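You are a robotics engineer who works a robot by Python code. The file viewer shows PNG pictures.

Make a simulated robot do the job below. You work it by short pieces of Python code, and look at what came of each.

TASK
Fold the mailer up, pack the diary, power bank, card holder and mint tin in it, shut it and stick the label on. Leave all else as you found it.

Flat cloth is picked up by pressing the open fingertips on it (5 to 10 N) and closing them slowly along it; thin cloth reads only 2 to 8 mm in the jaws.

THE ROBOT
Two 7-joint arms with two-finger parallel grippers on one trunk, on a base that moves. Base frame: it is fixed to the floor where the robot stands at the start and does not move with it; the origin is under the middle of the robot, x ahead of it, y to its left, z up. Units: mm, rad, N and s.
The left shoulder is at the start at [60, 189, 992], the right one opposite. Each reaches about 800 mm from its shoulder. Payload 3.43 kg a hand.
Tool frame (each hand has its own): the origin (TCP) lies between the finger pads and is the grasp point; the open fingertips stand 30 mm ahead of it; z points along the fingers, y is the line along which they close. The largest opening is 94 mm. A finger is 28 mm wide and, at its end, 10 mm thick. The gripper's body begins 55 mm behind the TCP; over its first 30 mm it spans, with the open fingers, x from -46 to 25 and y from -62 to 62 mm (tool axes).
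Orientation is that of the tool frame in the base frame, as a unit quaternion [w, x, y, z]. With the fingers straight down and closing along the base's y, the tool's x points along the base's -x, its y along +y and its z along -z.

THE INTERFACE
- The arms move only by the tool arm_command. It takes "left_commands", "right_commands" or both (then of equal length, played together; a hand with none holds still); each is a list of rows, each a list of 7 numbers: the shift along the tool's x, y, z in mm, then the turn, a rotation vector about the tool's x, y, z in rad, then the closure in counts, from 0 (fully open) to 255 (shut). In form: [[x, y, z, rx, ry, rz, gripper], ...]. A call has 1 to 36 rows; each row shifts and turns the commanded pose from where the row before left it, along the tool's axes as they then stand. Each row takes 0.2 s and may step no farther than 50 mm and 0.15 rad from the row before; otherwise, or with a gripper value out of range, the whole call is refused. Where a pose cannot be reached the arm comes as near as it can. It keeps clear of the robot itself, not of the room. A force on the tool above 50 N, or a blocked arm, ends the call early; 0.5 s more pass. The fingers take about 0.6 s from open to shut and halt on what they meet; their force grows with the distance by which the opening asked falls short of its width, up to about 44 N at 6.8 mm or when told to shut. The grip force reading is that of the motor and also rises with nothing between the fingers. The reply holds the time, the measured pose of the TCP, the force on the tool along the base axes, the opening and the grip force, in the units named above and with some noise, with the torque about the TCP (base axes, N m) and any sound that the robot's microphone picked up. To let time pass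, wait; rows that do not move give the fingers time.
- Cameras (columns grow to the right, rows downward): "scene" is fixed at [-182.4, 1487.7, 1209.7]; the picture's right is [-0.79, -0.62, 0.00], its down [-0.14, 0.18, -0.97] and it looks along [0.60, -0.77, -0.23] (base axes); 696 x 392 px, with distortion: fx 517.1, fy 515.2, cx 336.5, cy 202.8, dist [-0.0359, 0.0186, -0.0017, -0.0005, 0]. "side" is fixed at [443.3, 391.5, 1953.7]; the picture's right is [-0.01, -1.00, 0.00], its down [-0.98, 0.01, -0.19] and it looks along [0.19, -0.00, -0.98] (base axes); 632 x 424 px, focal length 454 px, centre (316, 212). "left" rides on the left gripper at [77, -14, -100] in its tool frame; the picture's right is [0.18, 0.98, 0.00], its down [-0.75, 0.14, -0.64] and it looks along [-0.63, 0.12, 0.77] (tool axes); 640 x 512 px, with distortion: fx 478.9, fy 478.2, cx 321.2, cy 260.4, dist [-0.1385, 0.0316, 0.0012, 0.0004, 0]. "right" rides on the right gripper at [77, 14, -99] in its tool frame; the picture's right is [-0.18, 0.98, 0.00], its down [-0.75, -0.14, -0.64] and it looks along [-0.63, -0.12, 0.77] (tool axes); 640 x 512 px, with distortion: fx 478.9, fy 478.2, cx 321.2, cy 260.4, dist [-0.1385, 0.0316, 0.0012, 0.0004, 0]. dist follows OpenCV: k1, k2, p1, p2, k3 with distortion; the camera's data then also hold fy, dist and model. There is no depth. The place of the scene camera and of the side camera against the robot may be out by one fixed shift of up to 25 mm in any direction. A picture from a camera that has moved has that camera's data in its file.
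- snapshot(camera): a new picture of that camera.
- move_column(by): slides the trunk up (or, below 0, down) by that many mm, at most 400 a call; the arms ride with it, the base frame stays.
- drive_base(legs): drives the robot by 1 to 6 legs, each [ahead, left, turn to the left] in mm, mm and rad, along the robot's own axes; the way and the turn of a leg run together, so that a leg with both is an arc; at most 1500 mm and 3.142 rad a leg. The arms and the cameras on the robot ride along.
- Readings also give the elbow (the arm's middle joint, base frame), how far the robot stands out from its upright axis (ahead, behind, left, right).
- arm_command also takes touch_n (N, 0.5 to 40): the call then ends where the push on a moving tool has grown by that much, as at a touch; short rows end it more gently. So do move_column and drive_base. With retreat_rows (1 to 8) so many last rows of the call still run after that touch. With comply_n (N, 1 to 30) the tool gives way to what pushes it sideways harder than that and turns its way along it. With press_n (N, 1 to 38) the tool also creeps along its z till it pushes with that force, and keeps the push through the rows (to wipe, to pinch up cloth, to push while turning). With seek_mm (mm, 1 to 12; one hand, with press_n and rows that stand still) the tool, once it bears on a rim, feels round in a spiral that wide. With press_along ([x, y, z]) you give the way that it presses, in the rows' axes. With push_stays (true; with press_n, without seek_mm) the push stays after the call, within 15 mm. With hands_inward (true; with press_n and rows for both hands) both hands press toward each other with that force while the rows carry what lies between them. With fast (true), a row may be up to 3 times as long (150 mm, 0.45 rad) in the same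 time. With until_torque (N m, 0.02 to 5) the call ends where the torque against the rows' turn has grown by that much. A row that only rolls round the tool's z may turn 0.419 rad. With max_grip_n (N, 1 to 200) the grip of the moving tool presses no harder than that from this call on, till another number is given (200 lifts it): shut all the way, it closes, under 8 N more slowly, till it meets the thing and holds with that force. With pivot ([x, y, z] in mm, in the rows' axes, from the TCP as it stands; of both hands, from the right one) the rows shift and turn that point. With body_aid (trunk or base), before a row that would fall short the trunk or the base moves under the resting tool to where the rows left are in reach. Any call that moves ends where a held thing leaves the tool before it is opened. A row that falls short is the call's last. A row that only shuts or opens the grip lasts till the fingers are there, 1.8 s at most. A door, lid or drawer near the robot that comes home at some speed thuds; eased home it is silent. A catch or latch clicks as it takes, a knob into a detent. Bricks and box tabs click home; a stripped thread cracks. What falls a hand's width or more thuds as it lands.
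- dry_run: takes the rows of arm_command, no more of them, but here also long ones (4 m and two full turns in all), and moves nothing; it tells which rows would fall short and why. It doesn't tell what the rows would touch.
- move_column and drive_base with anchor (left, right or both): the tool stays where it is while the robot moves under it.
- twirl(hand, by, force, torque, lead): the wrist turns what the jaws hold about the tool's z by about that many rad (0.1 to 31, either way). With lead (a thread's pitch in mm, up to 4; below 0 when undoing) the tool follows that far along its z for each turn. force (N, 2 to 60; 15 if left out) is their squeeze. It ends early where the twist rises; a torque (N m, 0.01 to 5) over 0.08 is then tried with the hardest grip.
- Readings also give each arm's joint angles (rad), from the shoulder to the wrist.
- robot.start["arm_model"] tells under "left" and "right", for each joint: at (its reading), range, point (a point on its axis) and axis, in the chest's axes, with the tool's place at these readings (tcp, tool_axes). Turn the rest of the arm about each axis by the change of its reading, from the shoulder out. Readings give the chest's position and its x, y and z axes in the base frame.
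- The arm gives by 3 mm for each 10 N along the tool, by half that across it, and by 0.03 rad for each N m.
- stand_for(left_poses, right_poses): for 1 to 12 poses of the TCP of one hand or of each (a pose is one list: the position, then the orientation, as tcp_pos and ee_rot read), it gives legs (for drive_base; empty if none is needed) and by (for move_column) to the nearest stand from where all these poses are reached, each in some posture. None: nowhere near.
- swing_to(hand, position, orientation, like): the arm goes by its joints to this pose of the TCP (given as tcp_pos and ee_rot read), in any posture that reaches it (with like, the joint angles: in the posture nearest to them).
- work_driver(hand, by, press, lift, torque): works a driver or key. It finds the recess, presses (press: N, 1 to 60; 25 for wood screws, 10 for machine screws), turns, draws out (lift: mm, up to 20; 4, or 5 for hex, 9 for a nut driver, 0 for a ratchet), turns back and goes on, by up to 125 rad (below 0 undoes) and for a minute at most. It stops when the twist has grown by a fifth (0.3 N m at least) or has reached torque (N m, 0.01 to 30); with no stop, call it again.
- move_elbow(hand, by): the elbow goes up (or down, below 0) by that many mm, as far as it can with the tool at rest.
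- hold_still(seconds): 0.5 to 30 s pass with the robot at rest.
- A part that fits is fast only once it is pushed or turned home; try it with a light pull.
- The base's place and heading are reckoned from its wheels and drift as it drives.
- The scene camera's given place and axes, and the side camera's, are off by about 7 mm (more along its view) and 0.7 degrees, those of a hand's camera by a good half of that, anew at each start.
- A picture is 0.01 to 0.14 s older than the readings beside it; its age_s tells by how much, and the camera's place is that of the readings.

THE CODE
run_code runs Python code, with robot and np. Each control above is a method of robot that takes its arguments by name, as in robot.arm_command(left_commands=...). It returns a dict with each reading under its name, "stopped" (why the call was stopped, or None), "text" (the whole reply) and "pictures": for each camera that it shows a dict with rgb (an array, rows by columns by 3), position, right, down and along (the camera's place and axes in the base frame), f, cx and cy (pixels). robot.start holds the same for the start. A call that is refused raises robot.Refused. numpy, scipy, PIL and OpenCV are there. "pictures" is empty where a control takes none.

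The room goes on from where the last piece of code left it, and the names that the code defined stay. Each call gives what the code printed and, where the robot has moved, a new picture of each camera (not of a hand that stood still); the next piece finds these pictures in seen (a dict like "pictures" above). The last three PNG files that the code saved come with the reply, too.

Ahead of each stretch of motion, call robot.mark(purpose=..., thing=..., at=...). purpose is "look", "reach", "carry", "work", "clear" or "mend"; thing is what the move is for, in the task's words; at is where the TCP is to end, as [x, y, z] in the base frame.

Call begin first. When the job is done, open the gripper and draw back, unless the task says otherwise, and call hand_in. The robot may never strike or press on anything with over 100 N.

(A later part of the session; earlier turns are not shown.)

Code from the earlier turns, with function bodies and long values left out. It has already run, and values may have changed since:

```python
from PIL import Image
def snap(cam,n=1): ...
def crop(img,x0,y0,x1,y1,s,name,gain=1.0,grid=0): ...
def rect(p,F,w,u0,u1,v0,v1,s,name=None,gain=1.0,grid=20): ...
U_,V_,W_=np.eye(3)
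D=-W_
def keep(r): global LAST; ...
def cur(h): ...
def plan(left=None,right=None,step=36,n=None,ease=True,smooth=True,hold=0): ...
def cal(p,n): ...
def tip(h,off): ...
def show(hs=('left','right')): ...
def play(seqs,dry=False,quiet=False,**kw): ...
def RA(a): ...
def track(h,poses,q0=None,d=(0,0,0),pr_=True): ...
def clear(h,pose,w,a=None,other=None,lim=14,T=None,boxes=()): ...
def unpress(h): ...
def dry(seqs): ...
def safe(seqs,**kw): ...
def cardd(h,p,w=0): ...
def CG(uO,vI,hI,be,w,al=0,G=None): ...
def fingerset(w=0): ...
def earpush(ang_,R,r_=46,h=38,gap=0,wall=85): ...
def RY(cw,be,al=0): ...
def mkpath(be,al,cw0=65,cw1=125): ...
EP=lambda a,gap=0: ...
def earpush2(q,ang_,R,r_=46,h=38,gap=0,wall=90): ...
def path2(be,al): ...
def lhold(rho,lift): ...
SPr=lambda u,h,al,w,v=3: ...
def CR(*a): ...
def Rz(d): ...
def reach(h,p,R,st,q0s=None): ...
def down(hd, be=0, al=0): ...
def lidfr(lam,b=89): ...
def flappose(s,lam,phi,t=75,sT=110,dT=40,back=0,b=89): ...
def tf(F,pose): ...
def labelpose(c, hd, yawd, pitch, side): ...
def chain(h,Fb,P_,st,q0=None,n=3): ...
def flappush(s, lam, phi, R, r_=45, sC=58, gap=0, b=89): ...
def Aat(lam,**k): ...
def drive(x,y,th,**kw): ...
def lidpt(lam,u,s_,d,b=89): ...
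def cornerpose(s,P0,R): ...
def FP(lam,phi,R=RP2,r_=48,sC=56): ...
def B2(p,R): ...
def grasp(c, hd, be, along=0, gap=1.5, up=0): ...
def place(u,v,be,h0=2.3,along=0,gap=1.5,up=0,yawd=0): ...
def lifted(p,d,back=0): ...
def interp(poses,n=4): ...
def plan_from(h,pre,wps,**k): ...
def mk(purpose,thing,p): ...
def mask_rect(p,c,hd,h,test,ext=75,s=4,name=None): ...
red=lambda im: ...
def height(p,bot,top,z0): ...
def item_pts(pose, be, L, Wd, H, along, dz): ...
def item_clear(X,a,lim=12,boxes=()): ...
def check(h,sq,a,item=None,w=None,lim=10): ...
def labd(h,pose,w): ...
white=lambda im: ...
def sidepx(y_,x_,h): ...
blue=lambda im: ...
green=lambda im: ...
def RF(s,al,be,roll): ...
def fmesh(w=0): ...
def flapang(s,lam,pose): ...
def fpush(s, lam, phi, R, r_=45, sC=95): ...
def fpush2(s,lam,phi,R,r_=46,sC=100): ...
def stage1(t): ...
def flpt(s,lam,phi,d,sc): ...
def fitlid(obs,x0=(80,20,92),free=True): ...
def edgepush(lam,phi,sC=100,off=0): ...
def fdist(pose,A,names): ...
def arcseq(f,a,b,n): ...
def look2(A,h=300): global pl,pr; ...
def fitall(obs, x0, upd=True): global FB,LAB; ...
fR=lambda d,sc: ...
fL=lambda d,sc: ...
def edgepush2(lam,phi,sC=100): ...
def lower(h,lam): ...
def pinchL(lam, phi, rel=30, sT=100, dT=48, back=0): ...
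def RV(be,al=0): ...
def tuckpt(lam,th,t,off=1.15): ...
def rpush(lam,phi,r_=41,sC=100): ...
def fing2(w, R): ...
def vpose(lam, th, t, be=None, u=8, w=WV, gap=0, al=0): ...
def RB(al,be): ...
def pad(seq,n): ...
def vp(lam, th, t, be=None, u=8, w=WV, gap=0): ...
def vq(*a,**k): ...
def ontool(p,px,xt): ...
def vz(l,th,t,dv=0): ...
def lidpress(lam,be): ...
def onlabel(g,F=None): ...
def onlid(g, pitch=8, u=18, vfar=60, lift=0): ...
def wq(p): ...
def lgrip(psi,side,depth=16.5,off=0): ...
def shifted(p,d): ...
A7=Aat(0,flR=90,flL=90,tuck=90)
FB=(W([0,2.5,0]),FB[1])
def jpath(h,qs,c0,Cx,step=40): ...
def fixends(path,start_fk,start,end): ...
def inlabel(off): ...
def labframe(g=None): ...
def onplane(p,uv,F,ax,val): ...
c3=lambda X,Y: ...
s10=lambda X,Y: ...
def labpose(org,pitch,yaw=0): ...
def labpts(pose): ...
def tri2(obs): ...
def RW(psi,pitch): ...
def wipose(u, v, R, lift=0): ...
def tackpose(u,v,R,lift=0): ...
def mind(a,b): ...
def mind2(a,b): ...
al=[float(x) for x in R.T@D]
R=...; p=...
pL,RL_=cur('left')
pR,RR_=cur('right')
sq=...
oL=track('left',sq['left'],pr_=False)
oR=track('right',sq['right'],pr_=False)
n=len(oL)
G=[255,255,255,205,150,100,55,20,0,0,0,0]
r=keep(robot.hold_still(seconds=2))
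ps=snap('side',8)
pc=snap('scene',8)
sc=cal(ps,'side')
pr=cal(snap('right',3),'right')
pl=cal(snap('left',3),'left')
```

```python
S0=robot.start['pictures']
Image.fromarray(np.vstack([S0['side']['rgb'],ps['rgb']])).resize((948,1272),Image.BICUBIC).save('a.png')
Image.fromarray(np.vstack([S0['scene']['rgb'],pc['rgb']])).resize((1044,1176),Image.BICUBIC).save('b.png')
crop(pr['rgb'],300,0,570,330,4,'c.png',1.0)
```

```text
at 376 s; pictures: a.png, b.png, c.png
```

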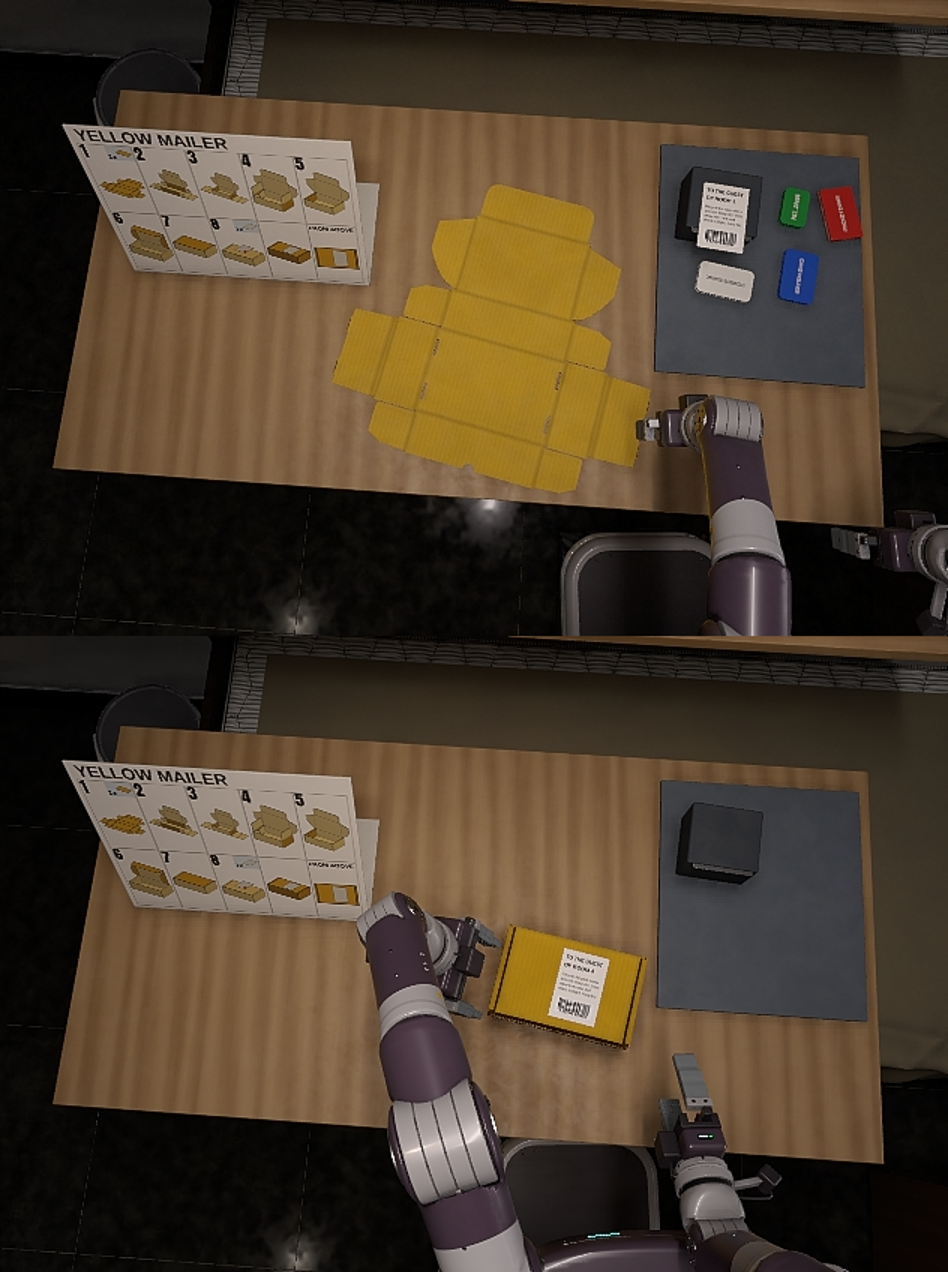

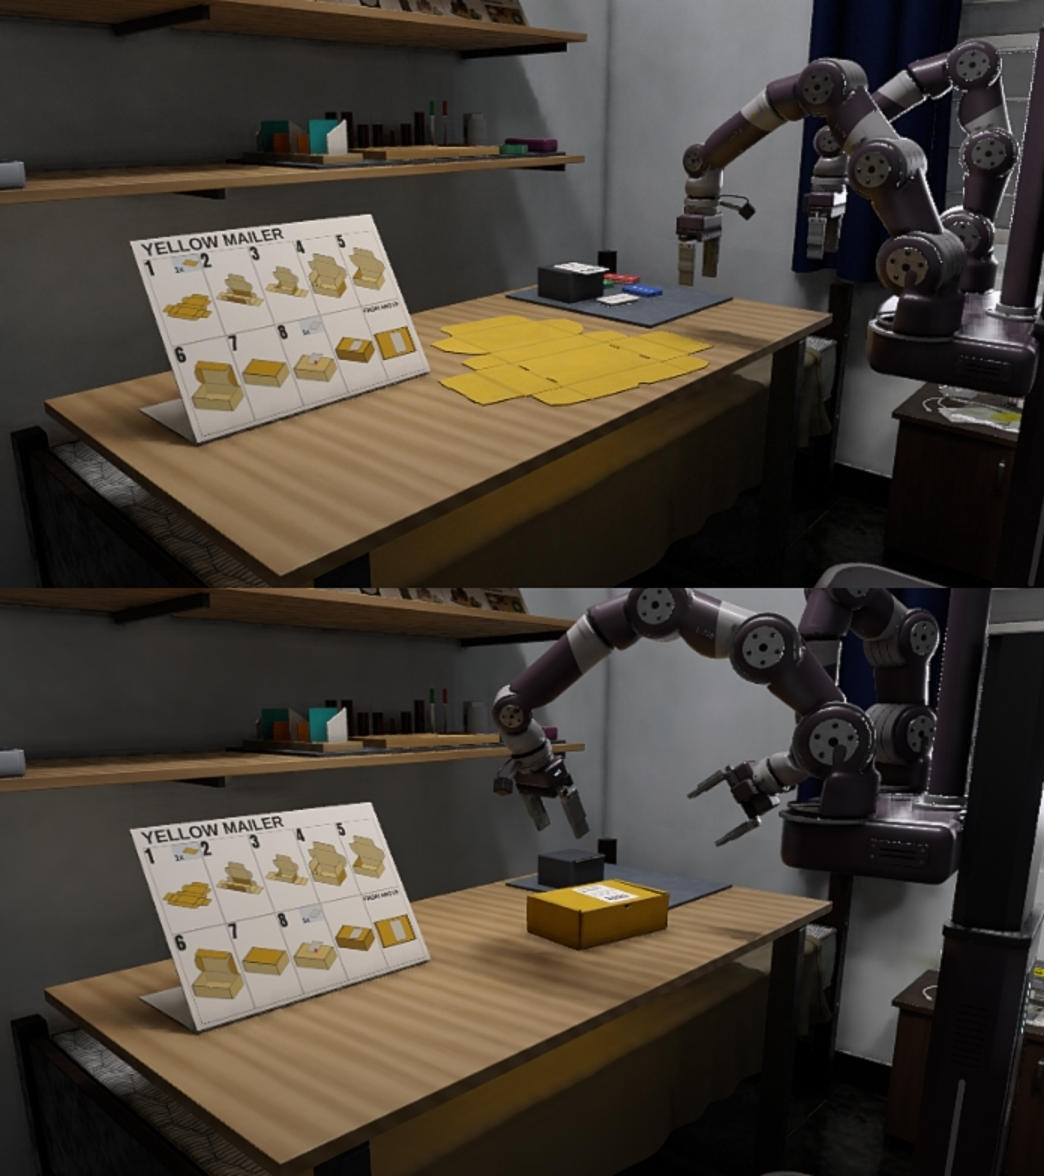

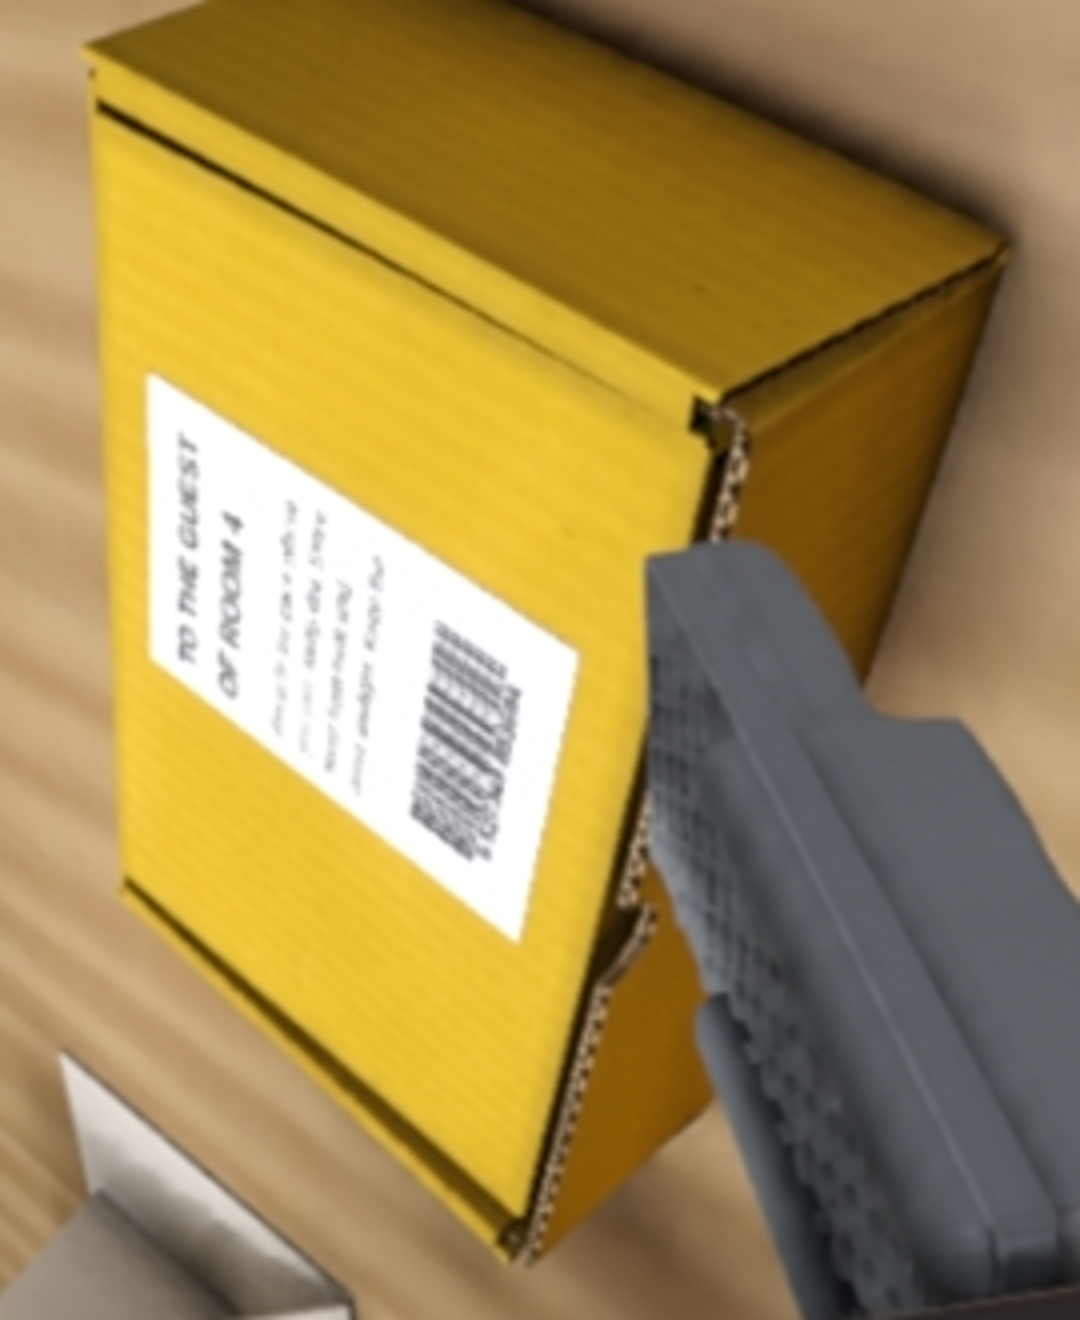

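Request:
hand_in()

```text
Handed in.
```

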